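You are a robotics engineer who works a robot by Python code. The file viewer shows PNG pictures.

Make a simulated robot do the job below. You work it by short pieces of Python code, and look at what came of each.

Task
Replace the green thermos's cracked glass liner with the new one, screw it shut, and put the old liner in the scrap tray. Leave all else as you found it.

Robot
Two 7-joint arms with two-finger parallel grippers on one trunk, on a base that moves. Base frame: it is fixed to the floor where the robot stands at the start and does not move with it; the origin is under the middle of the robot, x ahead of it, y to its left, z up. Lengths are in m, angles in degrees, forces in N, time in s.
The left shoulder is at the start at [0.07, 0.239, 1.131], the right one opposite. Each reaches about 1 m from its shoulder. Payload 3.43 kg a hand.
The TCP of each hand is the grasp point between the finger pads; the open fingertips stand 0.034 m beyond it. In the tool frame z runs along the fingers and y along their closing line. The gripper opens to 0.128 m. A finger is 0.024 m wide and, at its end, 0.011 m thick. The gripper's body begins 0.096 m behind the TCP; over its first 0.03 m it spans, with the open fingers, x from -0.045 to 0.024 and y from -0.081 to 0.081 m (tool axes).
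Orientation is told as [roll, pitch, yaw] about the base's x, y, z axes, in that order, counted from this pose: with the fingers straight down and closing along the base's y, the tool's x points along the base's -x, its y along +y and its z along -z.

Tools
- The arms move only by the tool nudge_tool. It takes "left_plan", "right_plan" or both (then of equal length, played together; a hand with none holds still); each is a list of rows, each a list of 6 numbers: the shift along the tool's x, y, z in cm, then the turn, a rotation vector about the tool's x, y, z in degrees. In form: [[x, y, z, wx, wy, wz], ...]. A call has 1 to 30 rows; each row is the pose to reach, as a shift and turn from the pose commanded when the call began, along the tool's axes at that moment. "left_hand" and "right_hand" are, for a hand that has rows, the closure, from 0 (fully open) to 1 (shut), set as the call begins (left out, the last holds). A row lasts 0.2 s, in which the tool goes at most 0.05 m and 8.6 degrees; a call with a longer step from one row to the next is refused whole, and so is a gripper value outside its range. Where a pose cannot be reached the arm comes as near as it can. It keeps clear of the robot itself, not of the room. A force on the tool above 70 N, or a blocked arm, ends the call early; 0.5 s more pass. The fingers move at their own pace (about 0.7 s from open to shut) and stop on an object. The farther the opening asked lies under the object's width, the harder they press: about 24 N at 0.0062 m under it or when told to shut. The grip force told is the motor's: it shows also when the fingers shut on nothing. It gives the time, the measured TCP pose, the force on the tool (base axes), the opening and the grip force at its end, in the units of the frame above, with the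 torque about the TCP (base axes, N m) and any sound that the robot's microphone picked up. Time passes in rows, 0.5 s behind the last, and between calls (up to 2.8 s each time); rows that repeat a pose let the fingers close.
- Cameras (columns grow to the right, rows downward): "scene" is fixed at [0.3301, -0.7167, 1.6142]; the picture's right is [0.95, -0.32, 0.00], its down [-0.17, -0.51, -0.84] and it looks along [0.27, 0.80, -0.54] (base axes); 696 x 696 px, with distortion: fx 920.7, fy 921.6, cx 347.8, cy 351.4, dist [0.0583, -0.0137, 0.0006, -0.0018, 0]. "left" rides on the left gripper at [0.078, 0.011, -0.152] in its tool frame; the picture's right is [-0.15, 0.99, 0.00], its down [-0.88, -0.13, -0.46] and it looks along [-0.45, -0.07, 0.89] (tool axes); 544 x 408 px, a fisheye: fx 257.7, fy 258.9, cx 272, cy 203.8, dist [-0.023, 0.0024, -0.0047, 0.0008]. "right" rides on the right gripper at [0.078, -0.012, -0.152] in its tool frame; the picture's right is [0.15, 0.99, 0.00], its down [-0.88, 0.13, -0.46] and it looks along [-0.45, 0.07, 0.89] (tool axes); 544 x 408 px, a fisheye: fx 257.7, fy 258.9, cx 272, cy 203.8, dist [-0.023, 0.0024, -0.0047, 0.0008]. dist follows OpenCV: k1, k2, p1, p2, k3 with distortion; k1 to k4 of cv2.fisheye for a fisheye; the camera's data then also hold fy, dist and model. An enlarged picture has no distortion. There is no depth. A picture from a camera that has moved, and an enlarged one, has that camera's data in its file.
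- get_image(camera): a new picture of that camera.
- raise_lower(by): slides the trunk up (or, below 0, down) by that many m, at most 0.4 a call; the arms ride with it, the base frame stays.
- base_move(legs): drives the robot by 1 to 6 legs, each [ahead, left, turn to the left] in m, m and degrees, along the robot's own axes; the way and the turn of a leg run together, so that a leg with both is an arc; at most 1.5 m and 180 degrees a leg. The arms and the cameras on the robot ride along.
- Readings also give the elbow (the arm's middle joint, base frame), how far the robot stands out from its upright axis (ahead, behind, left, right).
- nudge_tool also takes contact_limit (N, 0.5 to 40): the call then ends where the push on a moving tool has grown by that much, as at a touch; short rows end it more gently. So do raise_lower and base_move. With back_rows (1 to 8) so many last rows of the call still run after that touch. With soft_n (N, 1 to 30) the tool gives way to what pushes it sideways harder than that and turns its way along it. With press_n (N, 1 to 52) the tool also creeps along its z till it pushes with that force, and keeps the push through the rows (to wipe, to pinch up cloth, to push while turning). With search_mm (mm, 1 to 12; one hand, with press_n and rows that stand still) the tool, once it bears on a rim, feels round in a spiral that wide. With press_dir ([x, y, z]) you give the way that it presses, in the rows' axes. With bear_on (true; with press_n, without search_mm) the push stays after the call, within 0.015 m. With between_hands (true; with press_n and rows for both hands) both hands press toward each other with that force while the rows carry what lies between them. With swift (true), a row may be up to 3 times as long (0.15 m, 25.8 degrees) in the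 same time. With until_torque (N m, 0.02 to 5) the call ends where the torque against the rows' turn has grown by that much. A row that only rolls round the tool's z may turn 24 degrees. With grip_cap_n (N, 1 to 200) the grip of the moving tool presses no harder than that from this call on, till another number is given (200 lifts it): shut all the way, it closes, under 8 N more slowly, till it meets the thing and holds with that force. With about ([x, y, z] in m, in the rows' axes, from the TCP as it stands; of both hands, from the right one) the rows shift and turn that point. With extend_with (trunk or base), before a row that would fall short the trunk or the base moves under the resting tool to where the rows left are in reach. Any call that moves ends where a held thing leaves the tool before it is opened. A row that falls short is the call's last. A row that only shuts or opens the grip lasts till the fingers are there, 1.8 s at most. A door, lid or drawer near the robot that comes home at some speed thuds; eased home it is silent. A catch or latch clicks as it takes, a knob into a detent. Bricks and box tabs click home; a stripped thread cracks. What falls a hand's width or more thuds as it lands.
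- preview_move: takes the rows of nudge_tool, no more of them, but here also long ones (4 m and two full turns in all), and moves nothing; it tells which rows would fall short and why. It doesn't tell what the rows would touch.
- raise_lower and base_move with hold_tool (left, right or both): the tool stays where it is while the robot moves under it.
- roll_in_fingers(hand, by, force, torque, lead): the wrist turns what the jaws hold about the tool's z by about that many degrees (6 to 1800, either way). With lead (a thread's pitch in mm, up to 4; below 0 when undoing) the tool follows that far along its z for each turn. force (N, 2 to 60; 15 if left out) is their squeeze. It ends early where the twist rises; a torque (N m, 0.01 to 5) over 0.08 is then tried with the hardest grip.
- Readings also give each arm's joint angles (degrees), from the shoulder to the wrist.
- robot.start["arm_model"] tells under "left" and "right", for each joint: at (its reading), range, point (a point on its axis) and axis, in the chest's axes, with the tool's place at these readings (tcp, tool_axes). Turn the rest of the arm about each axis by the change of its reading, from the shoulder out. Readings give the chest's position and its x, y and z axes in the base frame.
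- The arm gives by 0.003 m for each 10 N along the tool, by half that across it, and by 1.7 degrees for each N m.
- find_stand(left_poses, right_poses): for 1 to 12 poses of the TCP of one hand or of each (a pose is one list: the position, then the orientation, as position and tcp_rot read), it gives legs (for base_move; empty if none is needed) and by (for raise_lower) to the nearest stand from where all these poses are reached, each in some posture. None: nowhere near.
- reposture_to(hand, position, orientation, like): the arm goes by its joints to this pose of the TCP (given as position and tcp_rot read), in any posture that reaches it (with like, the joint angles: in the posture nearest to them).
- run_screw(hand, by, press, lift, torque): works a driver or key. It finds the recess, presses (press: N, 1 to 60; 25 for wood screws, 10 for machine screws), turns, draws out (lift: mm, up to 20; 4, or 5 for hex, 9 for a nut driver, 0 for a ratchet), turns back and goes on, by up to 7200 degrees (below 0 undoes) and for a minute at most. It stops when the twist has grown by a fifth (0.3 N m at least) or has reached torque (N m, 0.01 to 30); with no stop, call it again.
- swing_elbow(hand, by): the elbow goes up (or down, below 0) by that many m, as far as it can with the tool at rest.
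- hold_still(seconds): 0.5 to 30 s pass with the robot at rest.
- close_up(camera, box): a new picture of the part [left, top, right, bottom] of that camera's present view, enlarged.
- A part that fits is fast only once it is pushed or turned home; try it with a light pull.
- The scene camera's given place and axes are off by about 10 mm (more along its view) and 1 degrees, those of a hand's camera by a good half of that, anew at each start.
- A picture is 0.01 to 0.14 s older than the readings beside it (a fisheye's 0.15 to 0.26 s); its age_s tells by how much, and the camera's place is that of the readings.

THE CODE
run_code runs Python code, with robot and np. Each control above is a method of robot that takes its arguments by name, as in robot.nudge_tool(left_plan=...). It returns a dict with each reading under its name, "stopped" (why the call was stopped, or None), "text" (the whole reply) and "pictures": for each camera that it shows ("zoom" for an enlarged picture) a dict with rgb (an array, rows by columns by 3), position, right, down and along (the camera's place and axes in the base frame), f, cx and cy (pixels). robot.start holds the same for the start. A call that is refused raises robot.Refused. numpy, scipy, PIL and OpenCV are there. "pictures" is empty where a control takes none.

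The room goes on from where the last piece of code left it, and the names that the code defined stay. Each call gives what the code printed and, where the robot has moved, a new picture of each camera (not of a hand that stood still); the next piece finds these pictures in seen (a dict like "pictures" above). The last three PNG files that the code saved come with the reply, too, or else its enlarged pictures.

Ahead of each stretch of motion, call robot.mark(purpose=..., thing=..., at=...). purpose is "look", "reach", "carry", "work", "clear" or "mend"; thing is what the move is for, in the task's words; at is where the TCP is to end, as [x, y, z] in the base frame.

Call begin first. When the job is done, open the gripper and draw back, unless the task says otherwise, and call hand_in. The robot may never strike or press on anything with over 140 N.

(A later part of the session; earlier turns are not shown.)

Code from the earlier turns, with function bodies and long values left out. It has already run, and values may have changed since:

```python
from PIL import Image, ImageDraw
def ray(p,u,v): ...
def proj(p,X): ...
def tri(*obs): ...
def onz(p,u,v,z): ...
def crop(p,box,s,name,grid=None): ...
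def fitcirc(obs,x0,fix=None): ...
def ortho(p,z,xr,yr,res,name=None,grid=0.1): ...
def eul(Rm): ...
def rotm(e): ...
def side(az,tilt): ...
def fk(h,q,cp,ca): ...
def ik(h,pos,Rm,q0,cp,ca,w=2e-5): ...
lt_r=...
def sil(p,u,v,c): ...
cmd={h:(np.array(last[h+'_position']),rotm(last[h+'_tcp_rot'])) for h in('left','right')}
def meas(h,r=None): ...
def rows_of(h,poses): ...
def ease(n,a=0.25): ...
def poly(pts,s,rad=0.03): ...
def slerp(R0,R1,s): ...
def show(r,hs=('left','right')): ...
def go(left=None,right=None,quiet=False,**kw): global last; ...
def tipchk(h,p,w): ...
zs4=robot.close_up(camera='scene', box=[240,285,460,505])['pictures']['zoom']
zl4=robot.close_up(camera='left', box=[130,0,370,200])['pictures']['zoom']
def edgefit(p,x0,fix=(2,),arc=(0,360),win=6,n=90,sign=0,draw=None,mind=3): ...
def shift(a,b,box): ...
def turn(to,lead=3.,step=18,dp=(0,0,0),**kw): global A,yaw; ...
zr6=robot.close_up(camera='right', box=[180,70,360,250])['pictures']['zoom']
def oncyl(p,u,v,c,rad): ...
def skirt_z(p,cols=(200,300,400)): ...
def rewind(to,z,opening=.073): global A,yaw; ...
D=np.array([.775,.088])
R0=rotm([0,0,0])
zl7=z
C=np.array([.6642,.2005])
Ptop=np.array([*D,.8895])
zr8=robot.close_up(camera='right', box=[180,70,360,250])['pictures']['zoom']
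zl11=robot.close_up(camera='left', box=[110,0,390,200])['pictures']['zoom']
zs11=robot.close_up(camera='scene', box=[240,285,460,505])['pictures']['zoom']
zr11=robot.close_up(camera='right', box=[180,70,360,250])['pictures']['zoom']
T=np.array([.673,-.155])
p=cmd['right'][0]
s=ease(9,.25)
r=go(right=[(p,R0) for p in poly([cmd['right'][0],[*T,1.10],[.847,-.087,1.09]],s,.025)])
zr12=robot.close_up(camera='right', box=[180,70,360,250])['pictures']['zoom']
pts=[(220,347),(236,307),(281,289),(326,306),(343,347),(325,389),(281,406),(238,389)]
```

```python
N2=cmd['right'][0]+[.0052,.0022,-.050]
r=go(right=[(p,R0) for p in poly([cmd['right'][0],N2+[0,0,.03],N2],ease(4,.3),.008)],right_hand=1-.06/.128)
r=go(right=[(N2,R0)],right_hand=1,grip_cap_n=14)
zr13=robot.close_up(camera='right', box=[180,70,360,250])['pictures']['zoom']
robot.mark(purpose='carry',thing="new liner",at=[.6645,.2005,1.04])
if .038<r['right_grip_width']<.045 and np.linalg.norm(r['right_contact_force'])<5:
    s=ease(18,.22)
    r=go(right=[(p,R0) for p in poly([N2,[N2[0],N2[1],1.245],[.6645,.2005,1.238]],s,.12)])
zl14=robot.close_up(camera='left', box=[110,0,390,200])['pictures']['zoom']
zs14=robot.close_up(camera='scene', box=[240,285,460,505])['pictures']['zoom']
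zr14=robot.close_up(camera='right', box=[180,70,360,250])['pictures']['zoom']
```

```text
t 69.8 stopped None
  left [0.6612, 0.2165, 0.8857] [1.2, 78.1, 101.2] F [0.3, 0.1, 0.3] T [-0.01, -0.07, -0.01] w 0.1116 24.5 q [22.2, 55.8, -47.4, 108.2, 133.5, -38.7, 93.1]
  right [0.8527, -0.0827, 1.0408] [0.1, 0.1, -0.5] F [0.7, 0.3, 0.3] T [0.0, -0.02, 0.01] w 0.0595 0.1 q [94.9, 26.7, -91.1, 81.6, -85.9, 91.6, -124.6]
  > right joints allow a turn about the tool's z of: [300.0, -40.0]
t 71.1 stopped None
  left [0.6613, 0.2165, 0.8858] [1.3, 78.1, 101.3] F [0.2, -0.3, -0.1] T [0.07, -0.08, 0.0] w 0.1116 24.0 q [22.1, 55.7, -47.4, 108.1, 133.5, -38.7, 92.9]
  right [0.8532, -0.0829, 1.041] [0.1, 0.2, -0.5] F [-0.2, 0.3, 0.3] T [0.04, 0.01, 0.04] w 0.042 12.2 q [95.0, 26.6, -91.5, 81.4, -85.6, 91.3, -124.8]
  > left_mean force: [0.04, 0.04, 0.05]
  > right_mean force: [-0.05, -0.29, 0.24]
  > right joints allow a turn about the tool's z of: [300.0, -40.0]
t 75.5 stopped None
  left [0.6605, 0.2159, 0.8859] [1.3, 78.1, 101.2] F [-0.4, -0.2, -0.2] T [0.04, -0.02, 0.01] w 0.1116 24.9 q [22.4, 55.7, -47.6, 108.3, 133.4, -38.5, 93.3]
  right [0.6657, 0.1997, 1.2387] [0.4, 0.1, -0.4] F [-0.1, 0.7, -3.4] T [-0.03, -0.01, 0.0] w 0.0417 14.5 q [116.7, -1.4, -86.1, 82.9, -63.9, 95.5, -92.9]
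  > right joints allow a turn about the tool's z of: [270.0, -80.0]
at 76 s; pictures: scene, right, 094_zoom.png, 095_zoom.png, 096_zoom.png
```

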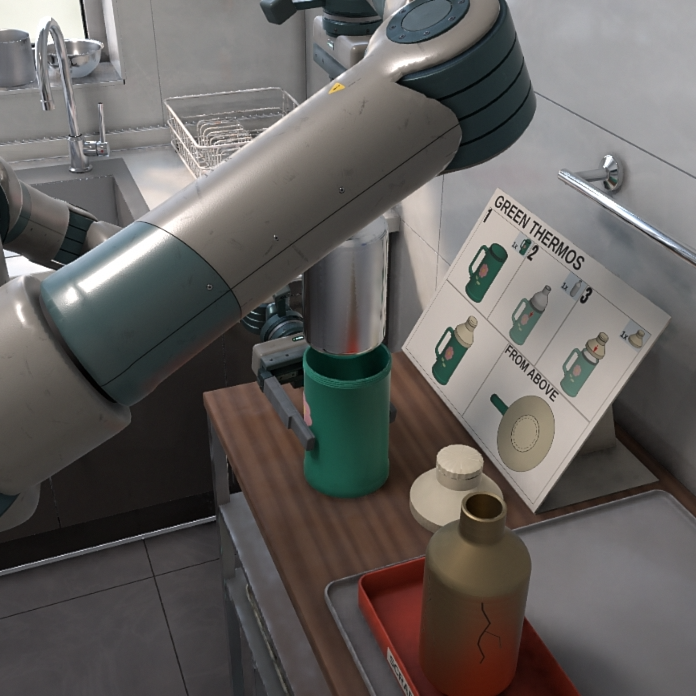

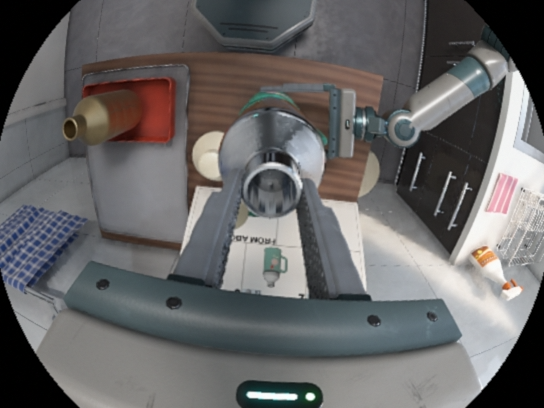

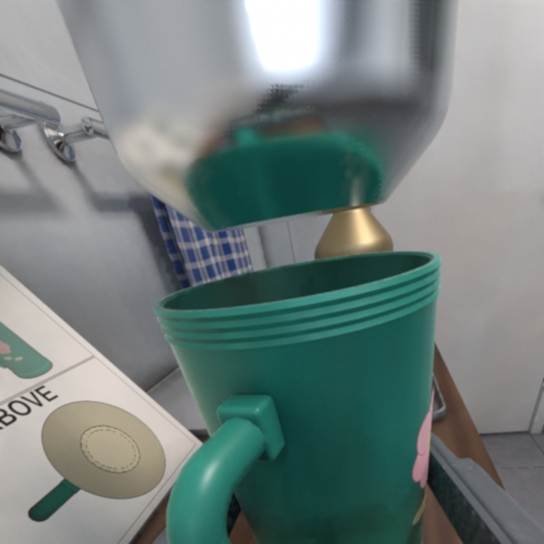

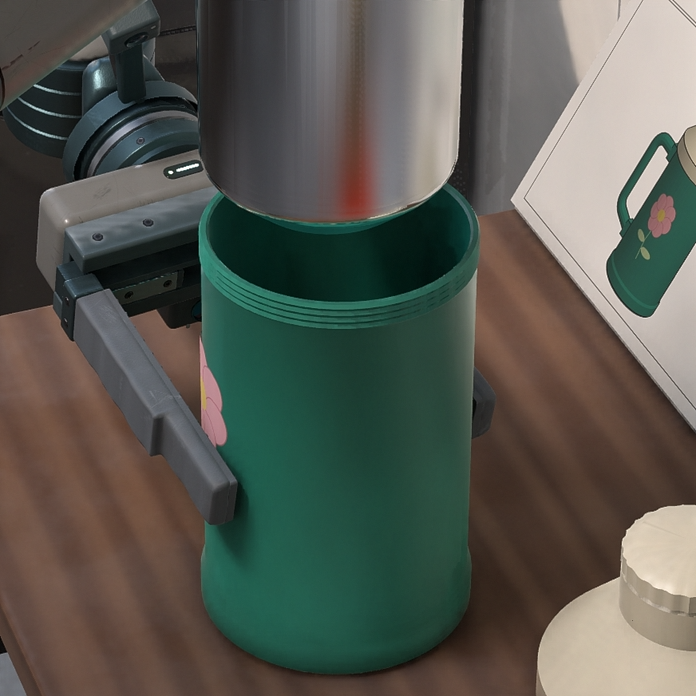

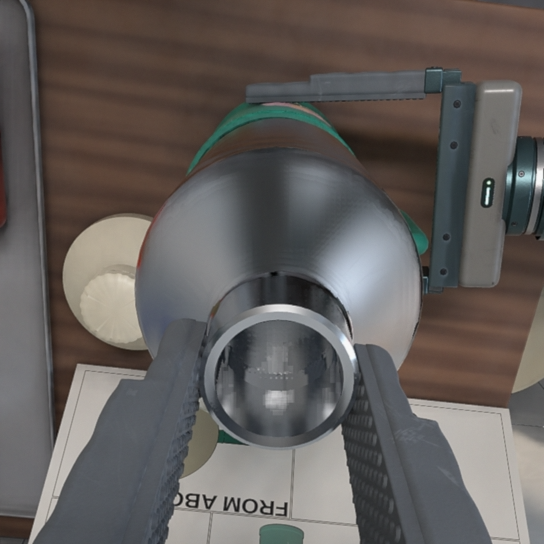

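```python
def hedge(p,v,u0,win=8):
    from scipy.ndimage import gaussian_filter1d
    row=p['rgb'][v-1:v+2].astype(float).mean(0);g=np.linalg.norm(np.gradient(gaussian_filter1d(row,.8,axis=0),axis=0),axis=1)
    i=u0-win+g[u0-win:u0+win+1].argmax();return float((g[i-1:i+2]*np.arange(i-1,i+2)).sum()/g[i-1:i+2].sum())
def mid(p,cam,a,b):
    A_=sil(cam,hedge(p,a[1],a[0]),a[1],C);B_=sil(cam,hedge(p,b[1],b[0]),b[1],C);return round((A_[0]+B_[0])/2,4),round(abs(A_[0]-B_[0])/2,4),A_[1],B_[1]
print('L rim',mid(zl14,zl11,(156,311),(440,264)))
print('L old',mid(zl11,zl11,(90,125),(433,60)),'new',mid(zl14,zl11,(105,125),(452,60)),mid(zl14,zl11,(82,65),(458,8)))
print('S rim',mid(zs14,zs11,(199,236),(480,236)))
print('S old',mid(zs11,zs11,(213,135),(476,130)),mid(zs11,zs11,(211,20),(478,10)),'new',mid(zs14,zs11,(200,140),(461,130)),mid(zs14,zs11,(197,20),(464,10)))
pos,Rm=meas('right')
print('new neck',fitcirc([(zr14,[(203,376),(225,326),(280,305),(336,326),(357,376),(335,427),(280,448),(226,427)])],[.66,.2,1.23,.021],{2:pos[2]-.009}),pos)
print('old neck',fitcirc([(zr11,[(200,402),(222,352),(276,331),(331,352),(353,402),(330,452),(276,472),(222,452)])],[.66,.2,1.23,.021],{2:1.239-.009}),[0.6674, 0.1994])
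o=Image.new('RGB',(544*2,544));o.paste(Image.fromarray(zr13['rgb']),(0,0));o.paste(Image.fromarray(zr14['rgb']),(544,0));o.save('a.png')
```

```text
L rim (0.0005, 0.0547, 0.9799, 0.9783)
L old (0.0014, 0.0505, 1.0239, 1.0244) new (-0.0022, 0.0496, 1.024, 1.0237) (-0.0036, 0.0507, 1.0343, 1.031)
S rim (0.0209, 0.0556, 0.9871, 0.9855)
S old (0.0188, 0.0508, 1.0332, 1.0343) (0.0185, 0.051, 1.0839, 1.0873) new (0.0241, 0.0503, 1.0313, 1.0341) (0.0241, 0.0507, 1.0843, 1.087)
new neck (array([0.6599, 0.1989, 1.2297, 0.0205]), 0.00015592321623941838) [0.6657 0.1997 1.2387]
old neck (array([0.6707, 0.1993, 1.23  , 0.0208]), 0.00021497476419395027) [0.6674, 0.1994]
at 76 s; pictures: a.png
```

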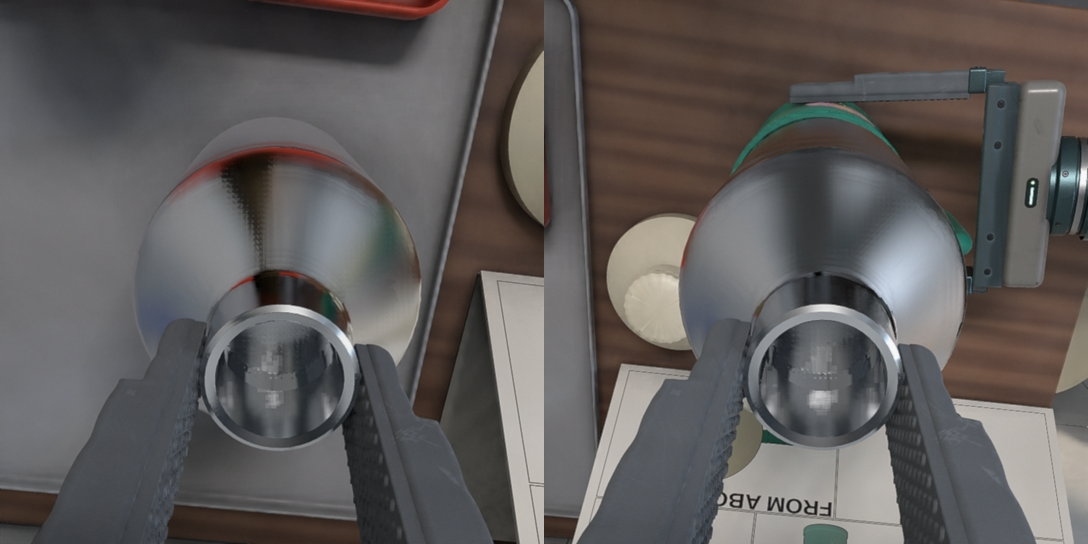

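```python
zl15=robot.close_up(camera='left', box=[110,0,390,200])['pictures']['zoom']
zs15=robot.close_up(camera='scene', box=[240,285,460,505])['pictures']['zoom']
zr15=robot.close_up(camera='right', box=[180,70,360,250])['pictures']['zoom']
print(zl15['age_s'],zs15['age_s'],zr15['age_s'],zr14['position'],zr15['position'])
print('L new',mid(zl15,zl11,(105,125),(452,60)),mid(zl15,zl11,(82,65),(458,8)))
print('S new',mid(zs15,zs11,(200,140),(461,130)),mid(zs15,zs11,(197,20),(464,10)))
print(shift(zr14,zr15,[420,60,540,300]),shift(zr11,zr15,[420,60,530,300]))
```

```text
0.236 0.044 0.23 [0.5881 0.1869 1.3897] [0.5881 0.1869 1.3897]
L new (-0.0035, 0.0508, 1.024, 1.023) (-0.0036, 0.0507, 1.0343, 1.031)
S new (0.0241, 0.0503, 1.0313, 1.0341) (0.0241, 0.0507, 1.0843, 1.087)
(array([ 0.0299, -0.0226]), 0.9993323664075157) (array([-4.2411, -1.0139]), 0.9669297976929782)
at 76 s; pictures: 098_zoom.png, 099_zoom.png, 100_zoom.png
```

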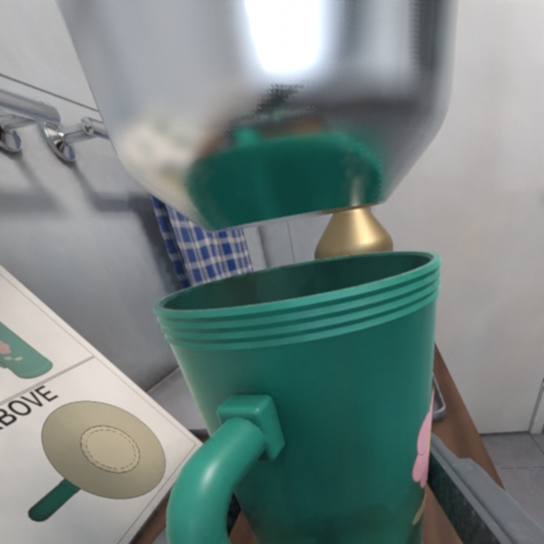

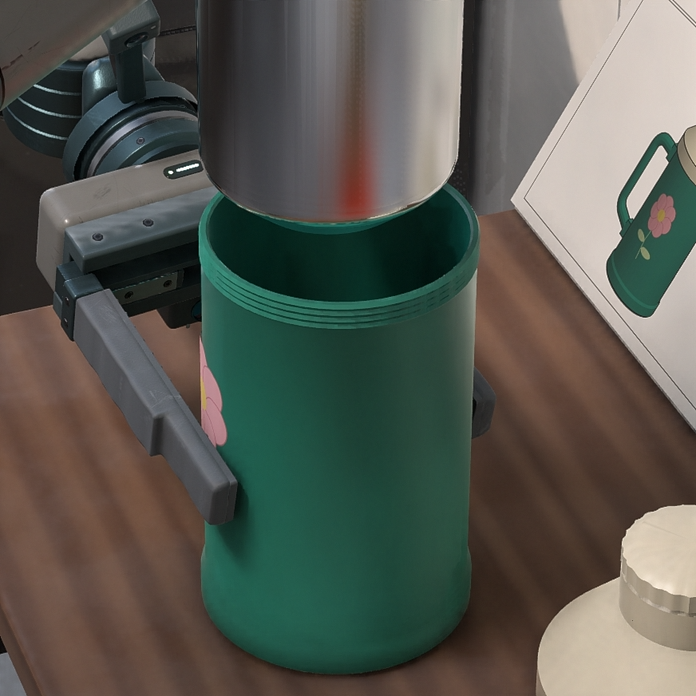

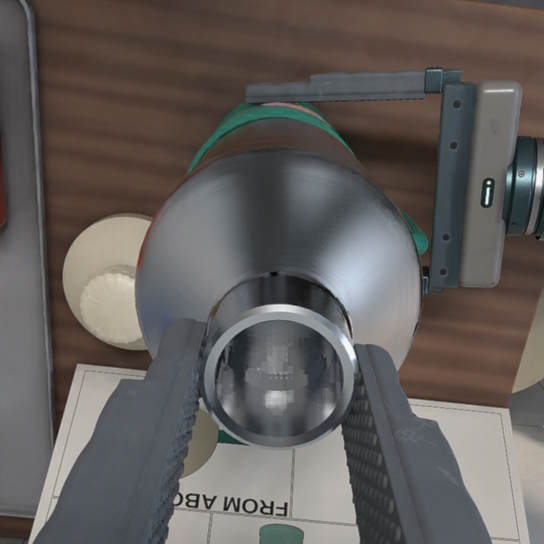

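```python
last=robot.hold_still(seconds=.5);show(last)
zl15=robot.close_up(camera='left', box=[110,0,390,200])['pictures']['zoom']
zs15=robot.close_up(camera='scene', box=[240,285,460,505])['pictures']['zoom']
zr15=robot.close_up(camera='right', box=[180,70,360,250])['pictures']['zoom']
print('L new',mid(zl15,zl11,(105,125),(452,60)),mid(zl15,zl11,(82,65),(458,8)))
print('S new',mid(zs15,zs11,(200,140),(461,130)),mid(zs15,zs11,(197,20),(464,10)))
print(shift(zr14,zr15,[420,60,540,300]),shift(zr11,zr15,[420,60,530,300]))
print(ray(zl11,280,100)[1],ray(zs11,330,100)[1])
```

```text
t 76.0 stopped None
  left [0.6605, 0.2159, 0.8859] [1.3, 78.1, 101.2] F [-0.4, -0.7, -0.6] T [0.07, -0.08, -0.03] w 0.1116 23.9 q [22.4, 55.7, -47.6, 108.3, 133.3, -38.5, 93.3]
  right [0.6656, 0.1994, 1.2387] [0.4, 0.1, -0.4] F [-0.5, 0.5, -3.7] T [-0.01, -0.03, 0.02] w 0.0417 13.5 q [116.7, -1.4, -86.1, 82.9, -63.9, 95.5, -92.9]
  > left_mean force: [-0.27, -0.28, -0.12]
  > right_mean force: [0.52, -0.36, -3.2]
L new (-0.004, 0.0503, 1.024, 1.023) (-0.0038, 0.0507, 1.0343, 1.0309)
S new (0.0241, 0.0503, 1.0313, 1.0341) (0.0241, 0.0507, 1.0843, 1.087)
(array([0.4013, 0.3393]), 0.9984892164324347) (array([-3.8034, -0.6792]), 0.9713629134083358)
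[ 0.2133 -0.9551  0.2058] [ 0.2759  0.8193 -0.5026]
at 76 s; pictures: scene, 102_zoom.png, 103_zoom.png, 104_zoom.png
```

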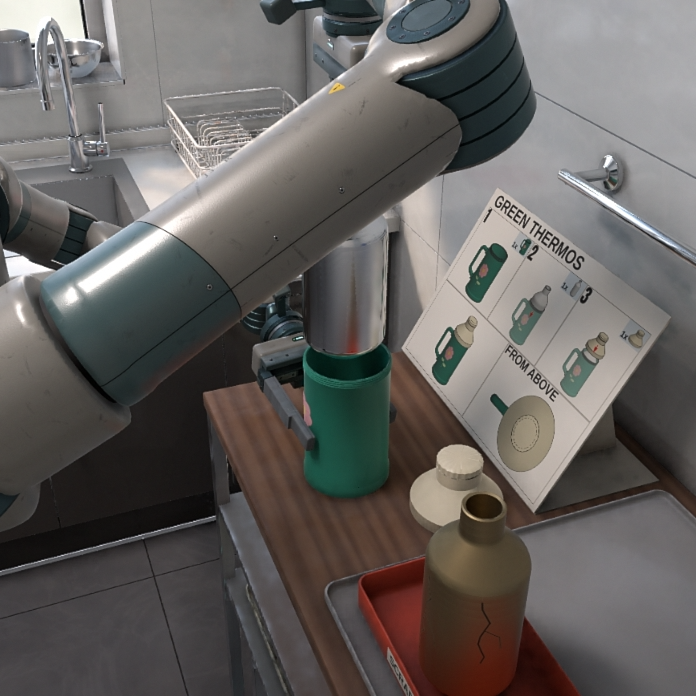

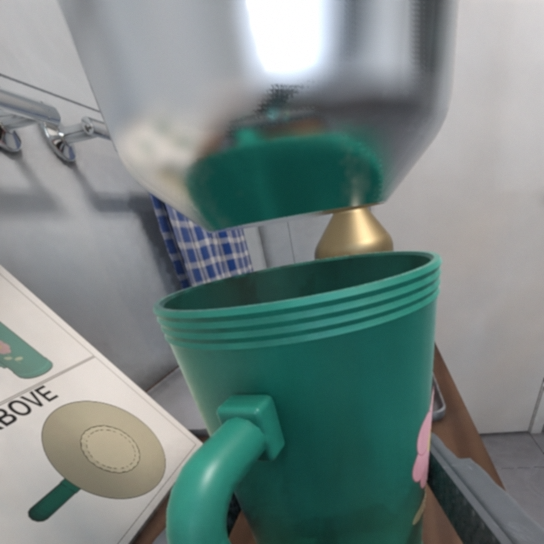

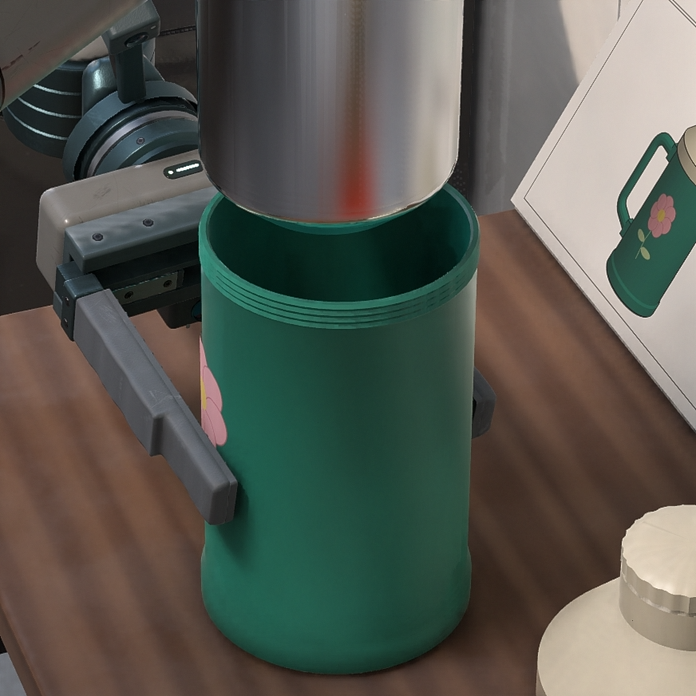

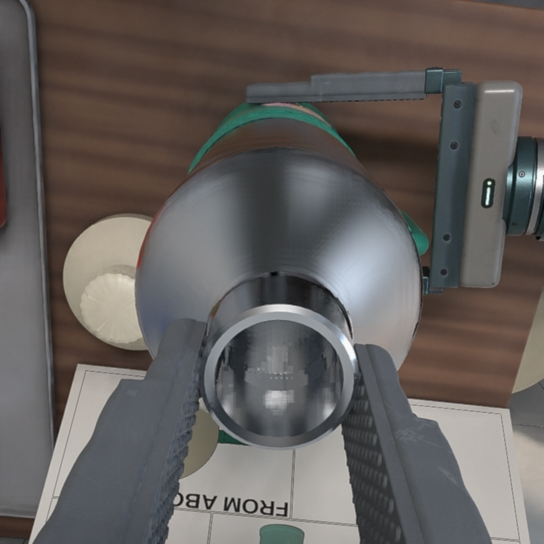

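```python
I=cmd['right'][0]+[.0041,.0007,0]
r=go(right=[(I-[0,0,d],R0) for d in np.arange(.01,.0651,.005)],contact_limit=4)
zl16=robot.close_up(camera='left', box=[110,0,390,200])['pictures']['zoom']
zs16=robot.close_up(camera='scene', box=[240,285,460,505])['pictures']['zoom']
zr16=robot.close_up(camera='right', box=[180,70,360,250])['pictures']['zoom']
```

```text
t 79.1 stopped None
  left [0.6605, 0.216, 0.8859] [1.2, 78.1, 101.2] F [0.3, 0.3, 0.1] T [0.03, -0.04, 0.01] w 0.1116 24.0 q [22.4, 55.8, -47.6, 108.3, 133.4, -38.5, 93.3]
  right [0.6703, 0.2012, 1.1734] [0.4, 0.1, -0.2] F [0.2, -0.1, -2.6] T [-0.01, -0.04, 0.0] w 0.0417 14.3 q [111.7, -0.9, -89.1, 87.7, -68.5, 90.9, -90.5]
  > right joints allow a turn about the tool's z of: [260.0, -80.0]
at 79 s; pictures: scene, right, 107_zoom.png, 108_zoom.png, 109_zoom.png
```

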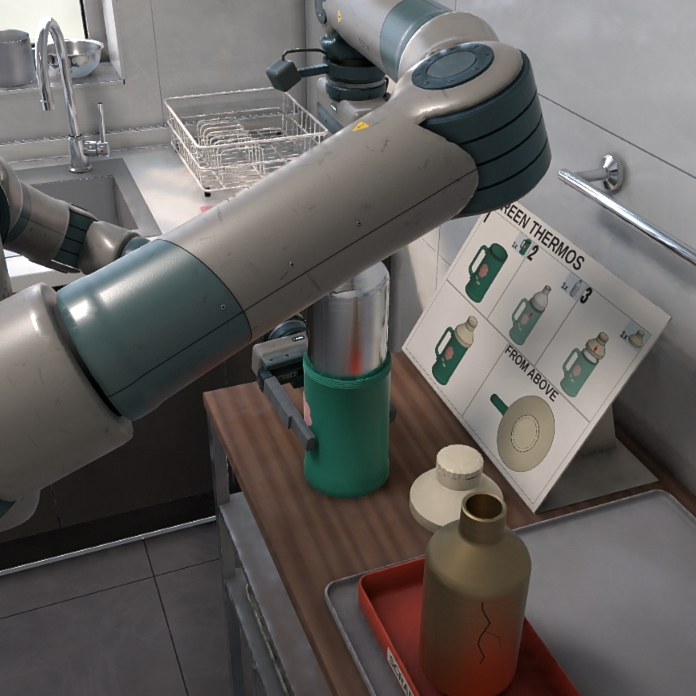

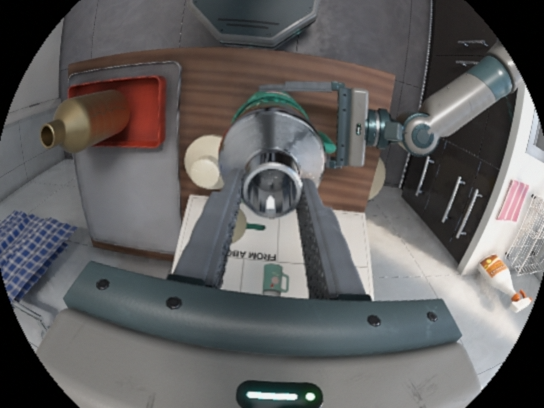

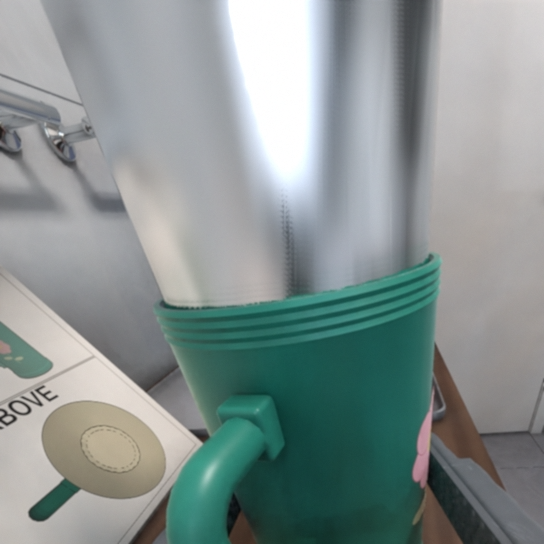

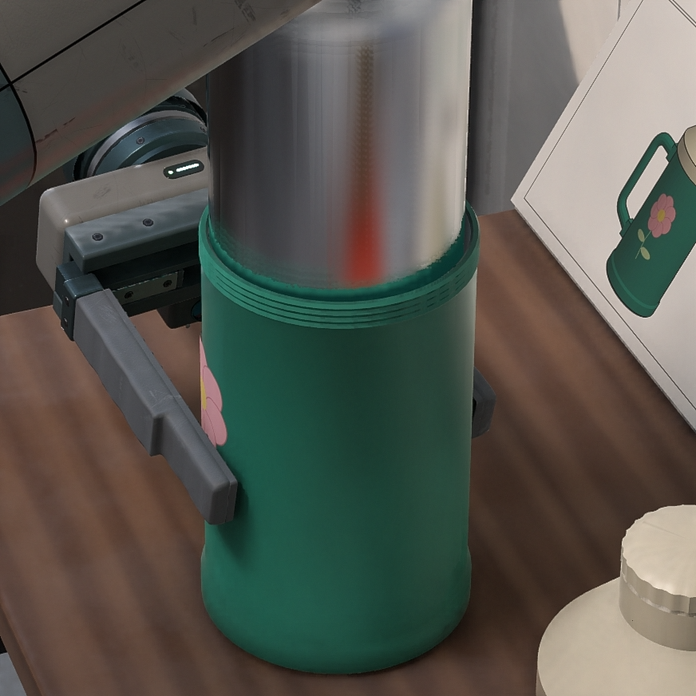

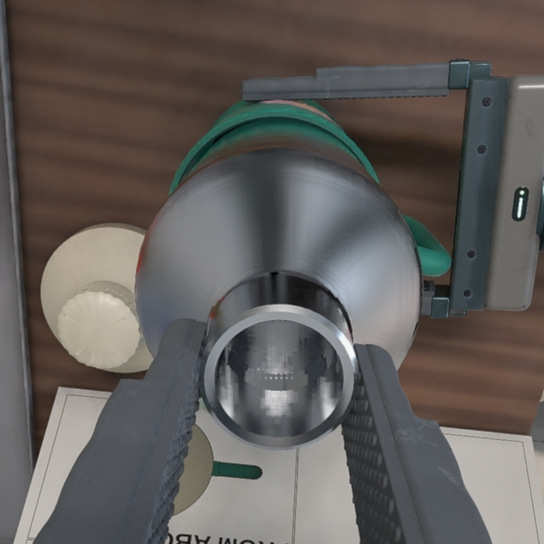

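```python
r=go(right=[(p,R0) for p in poly([cmd['right'][0],[I[0],I[1],1.06]],ease(11,.25))])
if not r['stopped'] and r['right_contact_force'][2]<0:
    r=go(right=[(np.array([I[0],I[1],1.06-d]),R0) for d in [.004,.008,.012,.014,.016,.018,.02,.022,.024,.026,.028,.03]],contact_limit=4)
zl17=robot.close_up(camera='left', box=[110,0,390,200])['pictures']['zoom']
zr17=robot.close_up(camera='right', box=[180,70,360,250])['pictures']['zoom']
```

```text
t 81.7 stopped None
  left [0.6605, 0.2161, 0.886] [1.2, 78.0, 101.3] F [0.2, 1.0, 0.3] T [0.08, -0.08, 0.03] w 0.1116 24.2 q [22.3, 55.8, -47.5, 108.3, 133.4, -38.5, 93.3]
  right [0.671, 0.2017, 1.0605] [0.3, 0.1, -0.4] F [0.2, -0.2, -3.3] T [-0.08, -0.03, -0.03] w 0.0417 14.2 q [103.8, -1.0, -96.1, 92.9, -76.6, 82.7, -87.2]
  > right joints allow a turn about the tool's z of: [280.0, -80.0]
t 84.0 stopped stopped in row 9 (right hand): the force on the tool changed by as much as was asked; the commanded pose now lies on the row's line, as far along as the tool got
  left [0.6605, 0.2162, 0.886] [1.3, 78.0, 101.2] F [-0.2, 0.4, 0.4] T [-0.03, -0.06, 0.03] w 0.1116 24.4 q [22.3, 55.8, -47.6, 108.3, 133.3, -38.5, 93.3]
  right [0.6704, 0.2007, 1.0412] [0.4, 0.1, -0.4] F [-0.6, 0.0, -3.0] T [0.0, -0.05, 0.02] w 0.0417 14.0 q [102.3, -1.0, -97.2, 93.5, -78.2, 81.5, -86.6]
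  > right joints allow a turn about the tool's z of: [280.0, -80.0]
  > stopped in row 9 (right hand): the force on the tool changed by as much as was asked; the commanded pose now lies on the row's line, as far along as the tool got
at 84 s; pictures: scene, right, 113_zoom.png, 114_zoom.png
```

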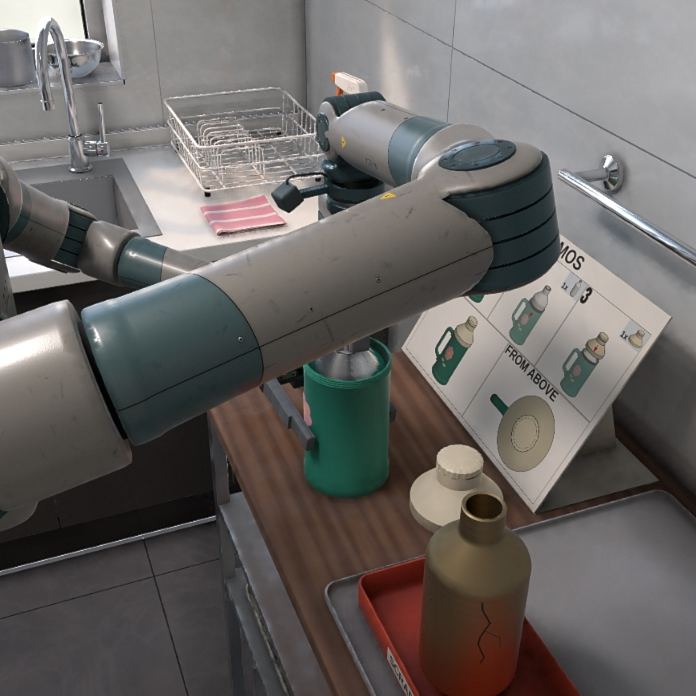

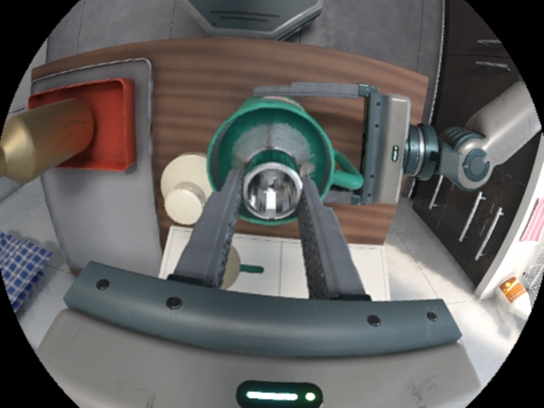

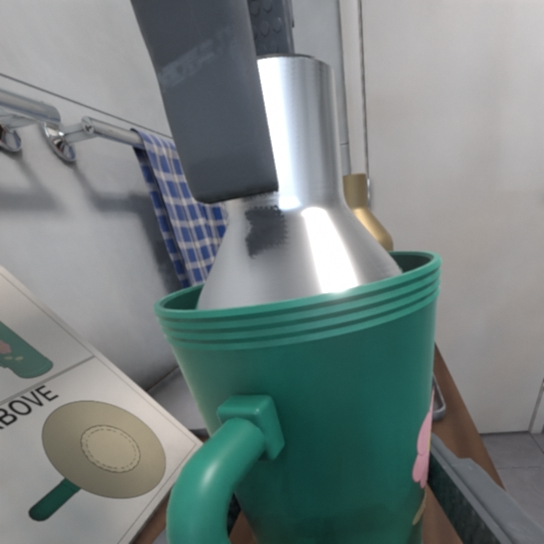

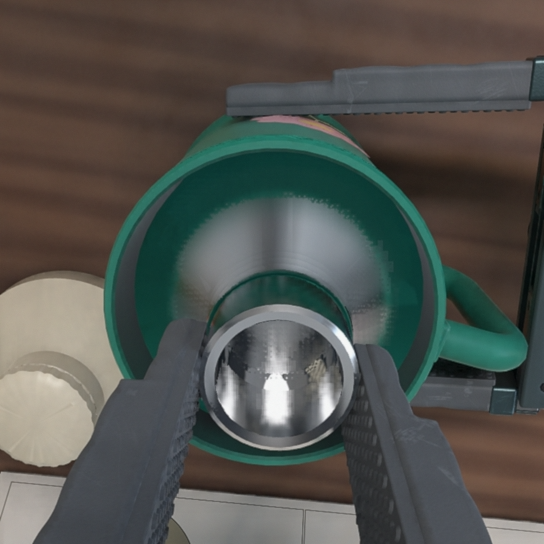

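```python
p=np.array([.6703,.2010,1.0412]);cmd['right']=(p,R0)
r=go(right=[(p-[0,0,.0015],R0)])
robot.mark(purpose='clear',thing="new liner",at=[.67,.201,1.1])
r=go(right=[cmd['right']],right_hand=1-.078/.128,quiet=True)
robot.mark(purpose='reach',thing="thermos's top",at=list(Ptop))
s=ease(13,.25)
r=go(right=[(q,R0) for q in poly([cmd['right'][0],[p[0],p[1],1.11],[*D,1.10],Ptop+[0,0,.001]],s,.035)])
zl18=robot.close_up(camera='left', box=[110,0,390,200])['pictures']['zoom']
zr18=robot.close_up(camera='right', box=[180,70,360,250])['pictures']['zoom']
for z in(zr8,zr18):
    zz=dict(zr8);zz['rgb']=z['rgb'];print(edgefit(zz,[*D,.8195,.0596],win=10,arc=(100,260)))
zz=dict(zr8);zz['rgb']=zr6['rgb'];print(edgefit(zz,[*D,.8195,.0596],win=10,arc=(100,260)))
o=Image.new('RGB',(544*2,544));o.paste(Image.fromarray(zr8['rgb']),(0,0));o.paste(Image.fromarray(zr18['rgb']),(544,0));o.save('a.png')
o=Image.new('RGB',(544*2,544));o.paste(Image.fromarray(zl7['rgb']),(0,0));o.paste(Image.fromarray(zl18['rgb']),(544,0));o.save('b.png')
```

```text
t 84.4 stopped None
  left [0.6605, 0.2162, 0.8859] [1.3, 78.0, 101.2] F [0.3, 0.7, 0.0] T [0.05, -0.17, 0.05] w 0.1116 24.0 q [22.3, 55.8, -47.6, 108.3, 133.3, -38.5, 93.3]
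  right [0.6705, 0.2011, 1.0411] [0.4, 0.1, -0.4] F [0.7, -0.1, -1.1] T [-0.1, 0.04, -0.03] w 0.0417 14.2 q [102.3, -1.1, -97.2, 93.3, -78.2, 81.6, -86.7]
  > right joints allow a turn about the tool's z of: [280.0, -80.0]
t 88.1 stopped None
  left [0.6604, 0.2161, 0.8859] [1.3, 78.0, 101.3] F [1.4, 0.5, 0.0] T [0.03, -0.08, -0.05] w 0.1116 24.3 q [22.6, 56.2, -47.5, 108.9, 133.3, -38.2, 93.9]
  right [0.7723, 0.0885, 0.8928] [0.3, 0.2, -0.4] F [0.5, 0.3, -0.7] T [0.04, -0.04, 0.02] w 0.0778 0.1 q [89.8, 9.9, -105.2, 86.0, -89.1, 74.5, -103.6]
  > right joints allow a turn about the tool's z of: [270.0, -60.0]
(array([0.7765, 0.0872, 0.8195, 0.0595]), 7e-05, 90)
(array([0.7752, 0.0856, 0.8195, 0.0574]), 5e-05, 90)
(array([0.7755, 0.0873, 0.8195, 0.0593]), 0.00026, 86)
at 88 s; pictures: scene, right, a.png, b.png
```

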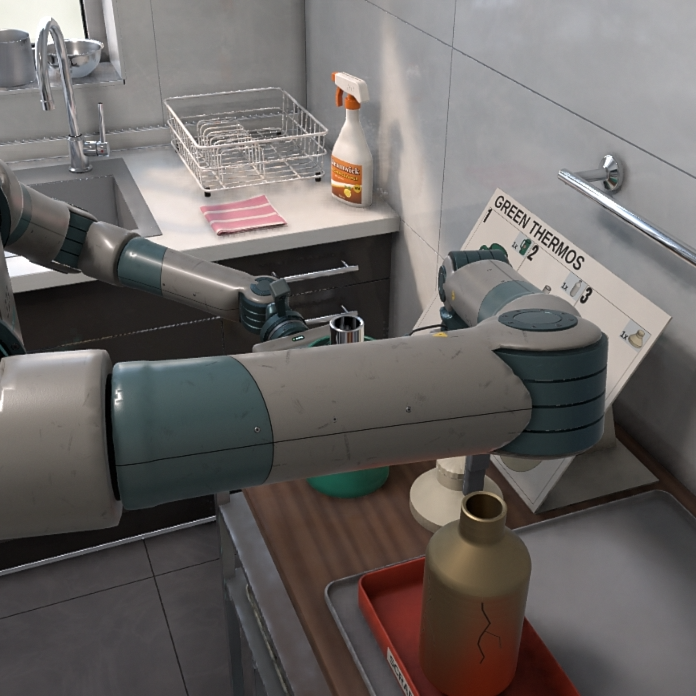

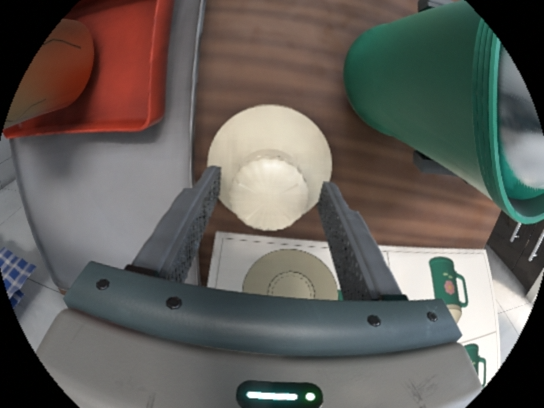

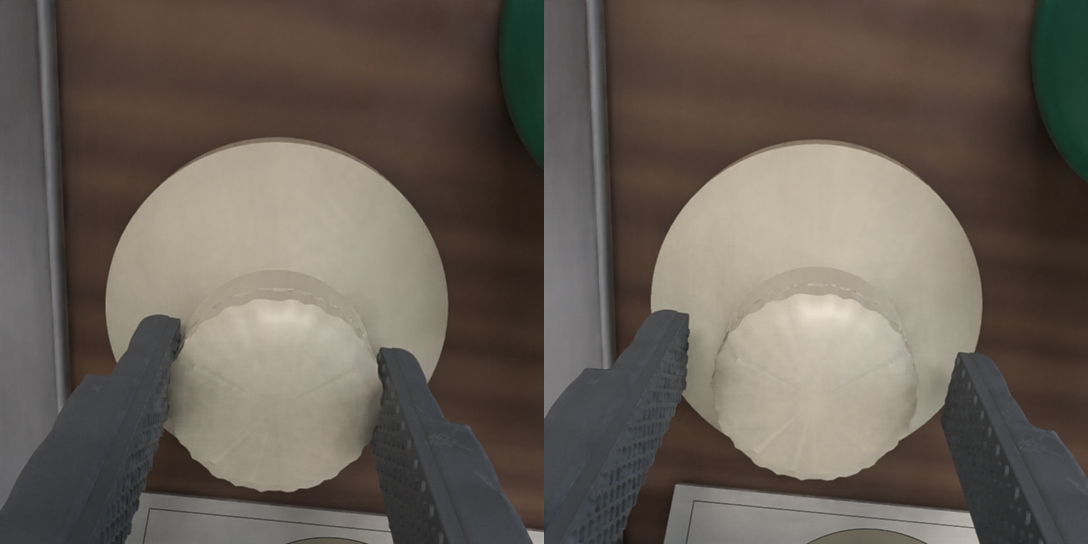

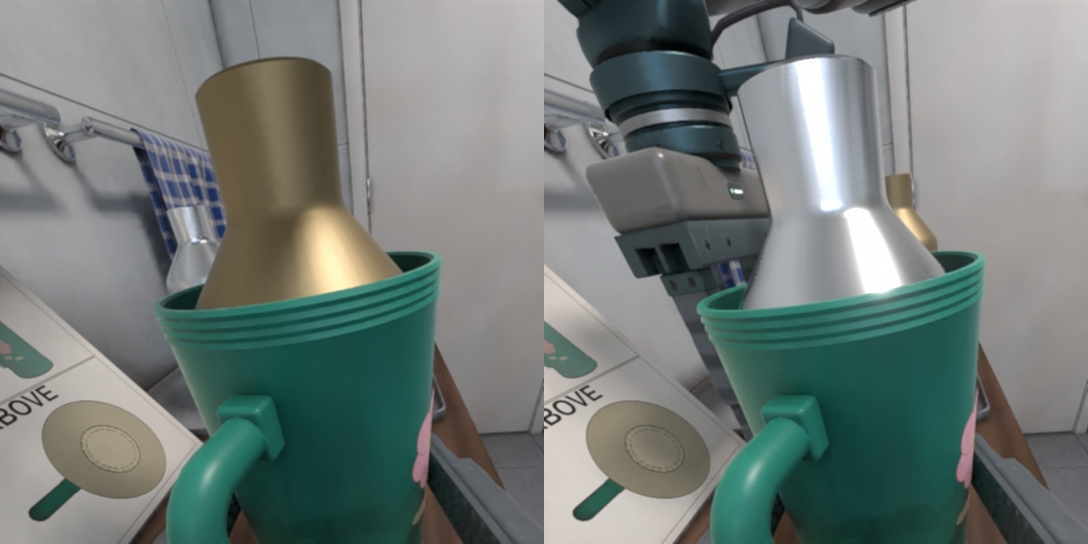

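```python
cmd['right']=(np.array([.7725,.0885,.8925]),rotm([.2,.1,0]))
G=np.array([.7753,.0876,.8895])
r=go(right=[(G,R0)]*2)
r=go(right=[(G,R0)],right_hand=1,grip_cap_n=200)
zr19=robot.close_up(camera='right', box=[180,70,360,250])['pictures']['zoom']
zz=dict(zr8);zz['rgb']=zr19['rgb'];print(edgefit(zz,[*D,.8195,.0596],win=10,arc=(100,260)))
robot.mark(purpose='carry',thing="thermos's top",at=[.6645,.2008,1.069])
if .054<r['right_grip_width']<.06:
    s=ease(16,.22);yaw=70.
    ps=poly([G,[G[0],G[1],1.165],[.6645,.2008,1.165],[.6645,.2008,1.135]],s,.045)
    r=go(right=[(q,rotm([0,0,70*np.clip((t-.25)/.72,0,1)])) for q,t in zip(ps,s)]+[(ps[-1],rotm([0,0,70]))])
zl20=robot.close_up(camera='left', box=[110,0,390,200])['pictures']['zoom']
zs20=robot.close_up(camera='scene', box=[240,285,460,505])['pictures']['zoom']
zr20=robot.close_up(camera='right', box=[180,70,360,250])['pictures']['zoom']
```

```text
t 88.6 stopped None
  left [0.6604, 0.2161, 0.8859] [1.3, 78.0, 101.3] F [0.0, 0.4, 0.3] T [0.07, -0.1, 0.03] w 0.1116 24.2 q [22.6, 56.2, -47.6, 108.9, 133.3, -38.3, 93.9]
  right [0.7755, 0.0882, 0.8884] [0.0, -0.2, -0.4] F [-0.7, 0.3, -0.1] T [0.03, 0.03, -0.01] w 0.0778 0.1 q [89.6, 9.8, -105.4, 85.5, -89.6, 74.4, -103.8]
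  > right joints allow a turn about the tool's z of: [280.0, -60.0]
t 89.6 stopped None
  left [0.6604, 0.2161, 0.8859] [1.3, 78.0, 101.3] F [-0.3, 0.3, -0.4] T [0.08, -0.14, 0.08] w 0.1116 24.5 q [22.6, 56.2, -47.5, 108.9, 133.3, -38.3, 93.9]
  right [0.7758, 0.088, 0.8884] [-0.1, -0.2, -0.4] F [0.1, -0.4, 0.1] T [0.02, -0.02, -0.04] w 0.0574 23.9 q [89.6, 9.7, -105.4, 85.4, -89.6, 74.4, -103.8]
  > left_mean force: [0.01, 0.49, -0.18]
  > right_mean force: [0.17, -0.17, 0.08]
  > right joints allow a turn about the tool's z of: [280.0, -60.0]
(array([0.7753, 0.0873, 0.8195, 0.0598]), 4e-05, 90)
t 93.3 stopped None
  left [0.6604, 0.216, 0.8859] [1.3, 78.0, 101.2] F [0.8, 0.0, 0.0] T [0.12, 0.05, -0.08] w 0.1116 24.3 q [22.7, 56.2, -47.6, 108.9, 133.3, -38.3, 94.0]
  right [0.6648, 0.201, 1.1334] [-0.3, 0.0, 69.6] F [-0.7, -0.1, -0.6] T [0.04, 0.03, 0.0] w 0.0574 24.0 q [106.0, -1.1, -86.9, 90.6, -74.4, 92.5, -157.2]
  > right joints allow a turn about the tool's z of: [320.0, -10.0]
at 93 s; pictures: scene, right, 126_zoom.png, 127_zoom.png, 128_zoom.png
```

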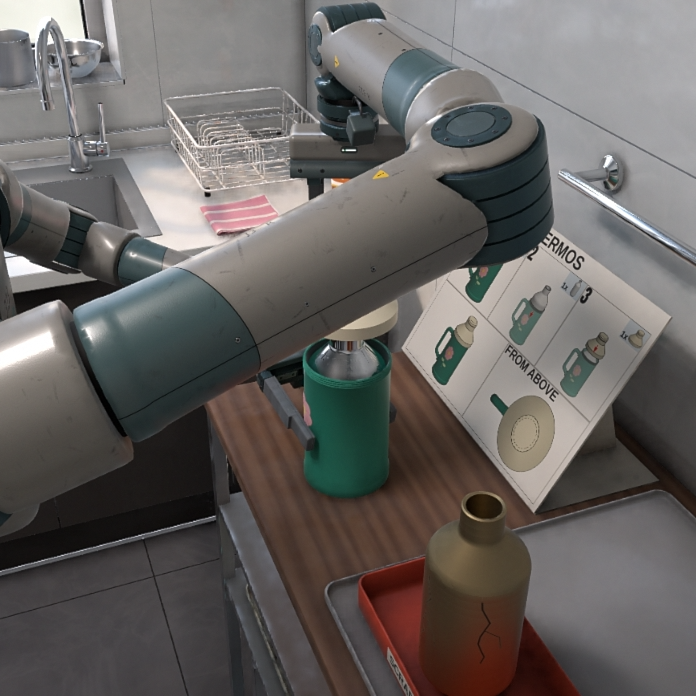

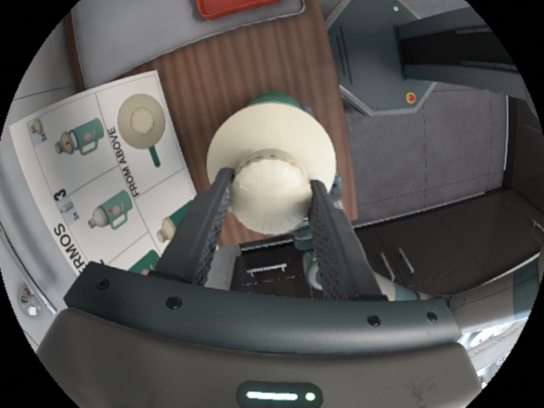

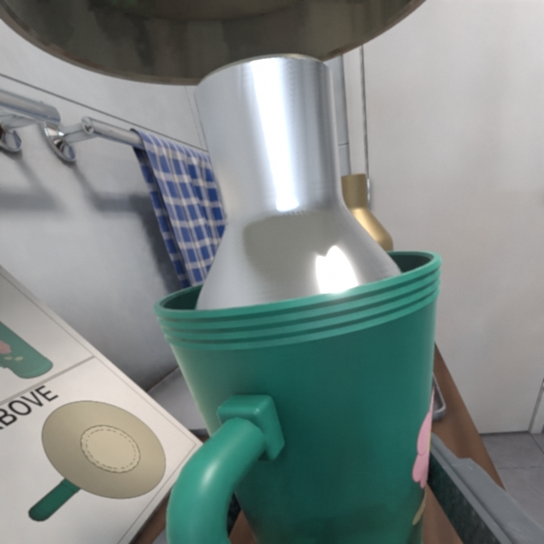

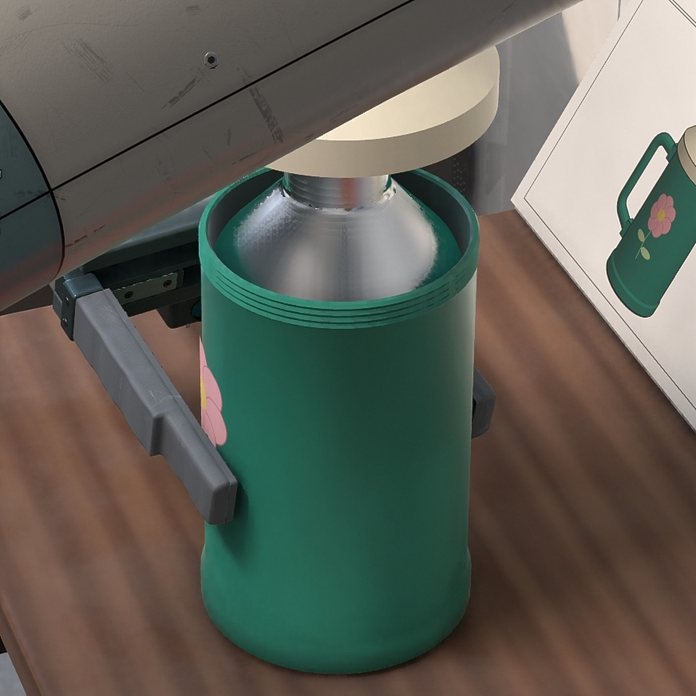

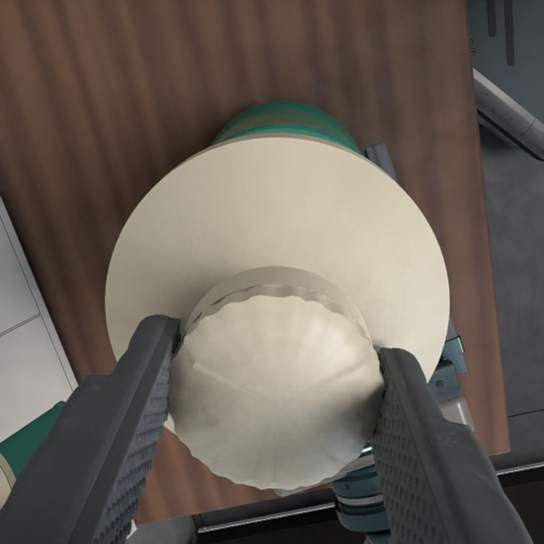

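```python
R70=rotm([0,0,70]);p=cmd['right'][0]
r=go(right=[(np.array([p[0],p[1],z]),R70) for z in np.linspace(1.13,1.078,11)],contact_limit=4)
zl21=robot.close_up(camera='left', box=[130,0,370,200])['pictures']['zoom']
zs21=robot.close_up(camera='scene', box=[240,285,460,505])['pictures']['zoom']
```

```text
t 96.2 stopped None
  left [0.6604, 0.216, 0.8859] [1.3, 78.0, 101.2] F [0.7, 0.9, 1.0] T [0.04, -0.05, -0.11] w 0.1116 24.0 q [22.7, 56.1, -47.6, 108.8, 133.3, -38.3, 93.9]
  right [0.6653, 0.2003, 1.0754] [-0.3, 0.0, 69.6] F [-1.0, 0.4, -0.6] T [0.02, 0.02, 0.03] w 0.0574 23.8 q [101.8, -1.0, -90.6, 93.1, -78.7, 88.6, -155.7]
  > right joints allow a turn about the tool's z of: [350.0, -10.0]
at 96 s; pictures: scene, right, 131_zoom.png, 132_zoom.png
```

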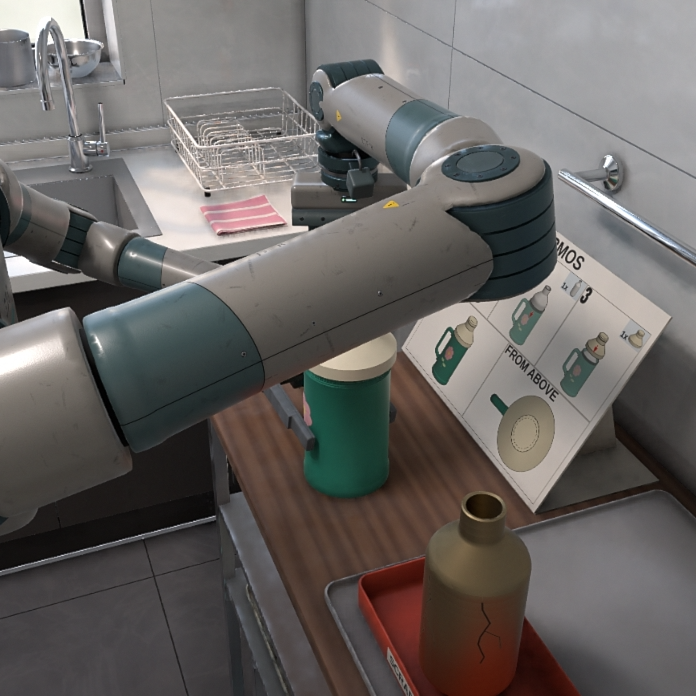

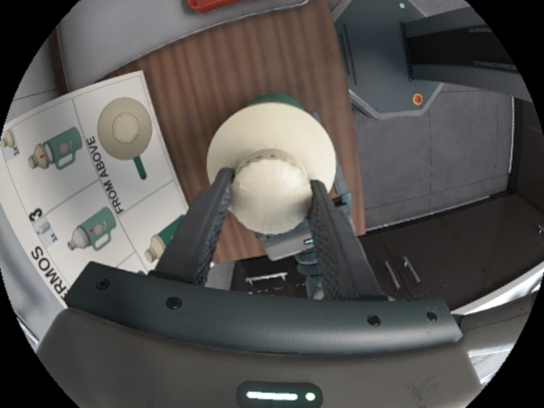

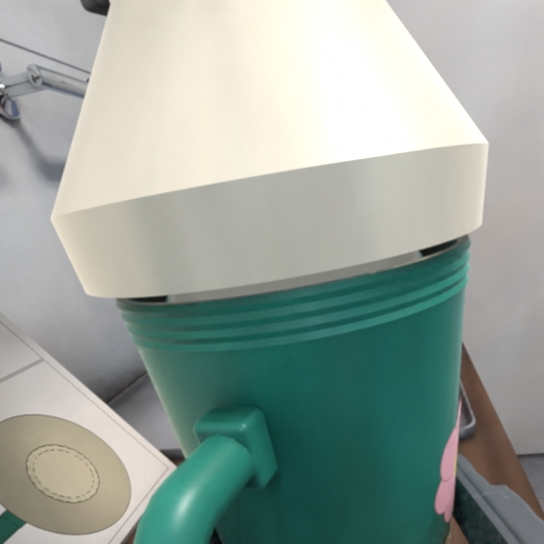

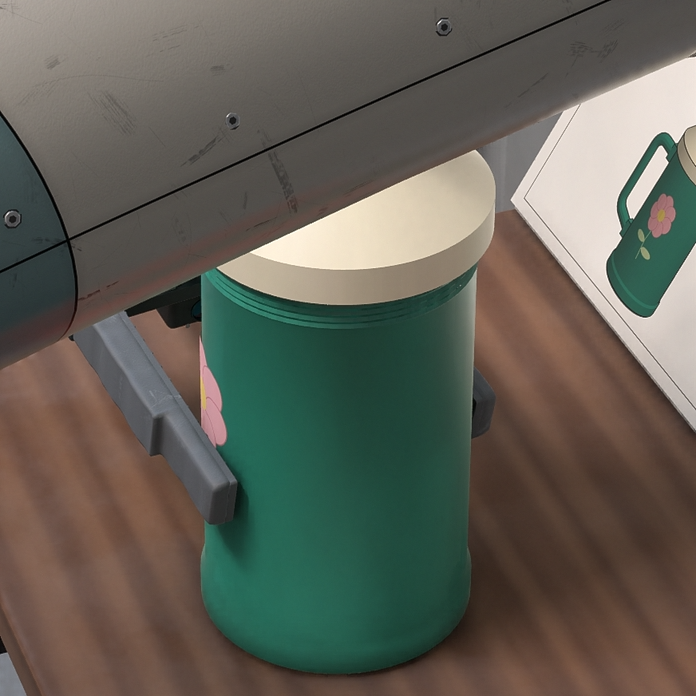

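```python
print('L closed',mid(zl4,zl4,(108,325),(486,260)),'now',mid(zl21,zl4,(68,255),(486,185)),'rim',mid(zl21,zl4,(120,312),(469,250)))
print('S closed',sil(zs4,hedge(zs4,235,490),235,C),'now',sil(zs4,hedge(zs21,210,494),210,C))
print(skirt_z(zl21))
# front edge of the skirt in the scene view against the left camera's height gives the y offset
def vedge(p,u,v0,win=8):
    col=p['rgb'][:,u-2:u+3,0].astype(float).mean(1);g=-np.gradient(col);i=v0-win+g[v0-win:v0+win].argmax();return (g[i-1:i+2]*np.arange(i-1,i+2)).sum()/g[i-1:i+2].sum()
print(onz(zs4,340,vedge(zs4,340,341),.9677+.005),onz(zs4,340,vedge(zs21,340,305),np.mean(skirt_z(zl21))+.005))
```

```text
L closed (0.0006, 0.0596, 0.9763, 0.9756) now (0.0024, 0.0598, 0.9936, 0.9925) rim (0.0009, 0.0548, 0.9785, 0.9784)
S closed (-0.0399, 0.9863) now (-0.0411, 0.9981)
[1.0004, 1.0002, 0.9823]
[0.6269 0.1534 0.9727] [0.6223 0.14   0.9993]
at 96 s; pictures: none, as the robot has not moved
```

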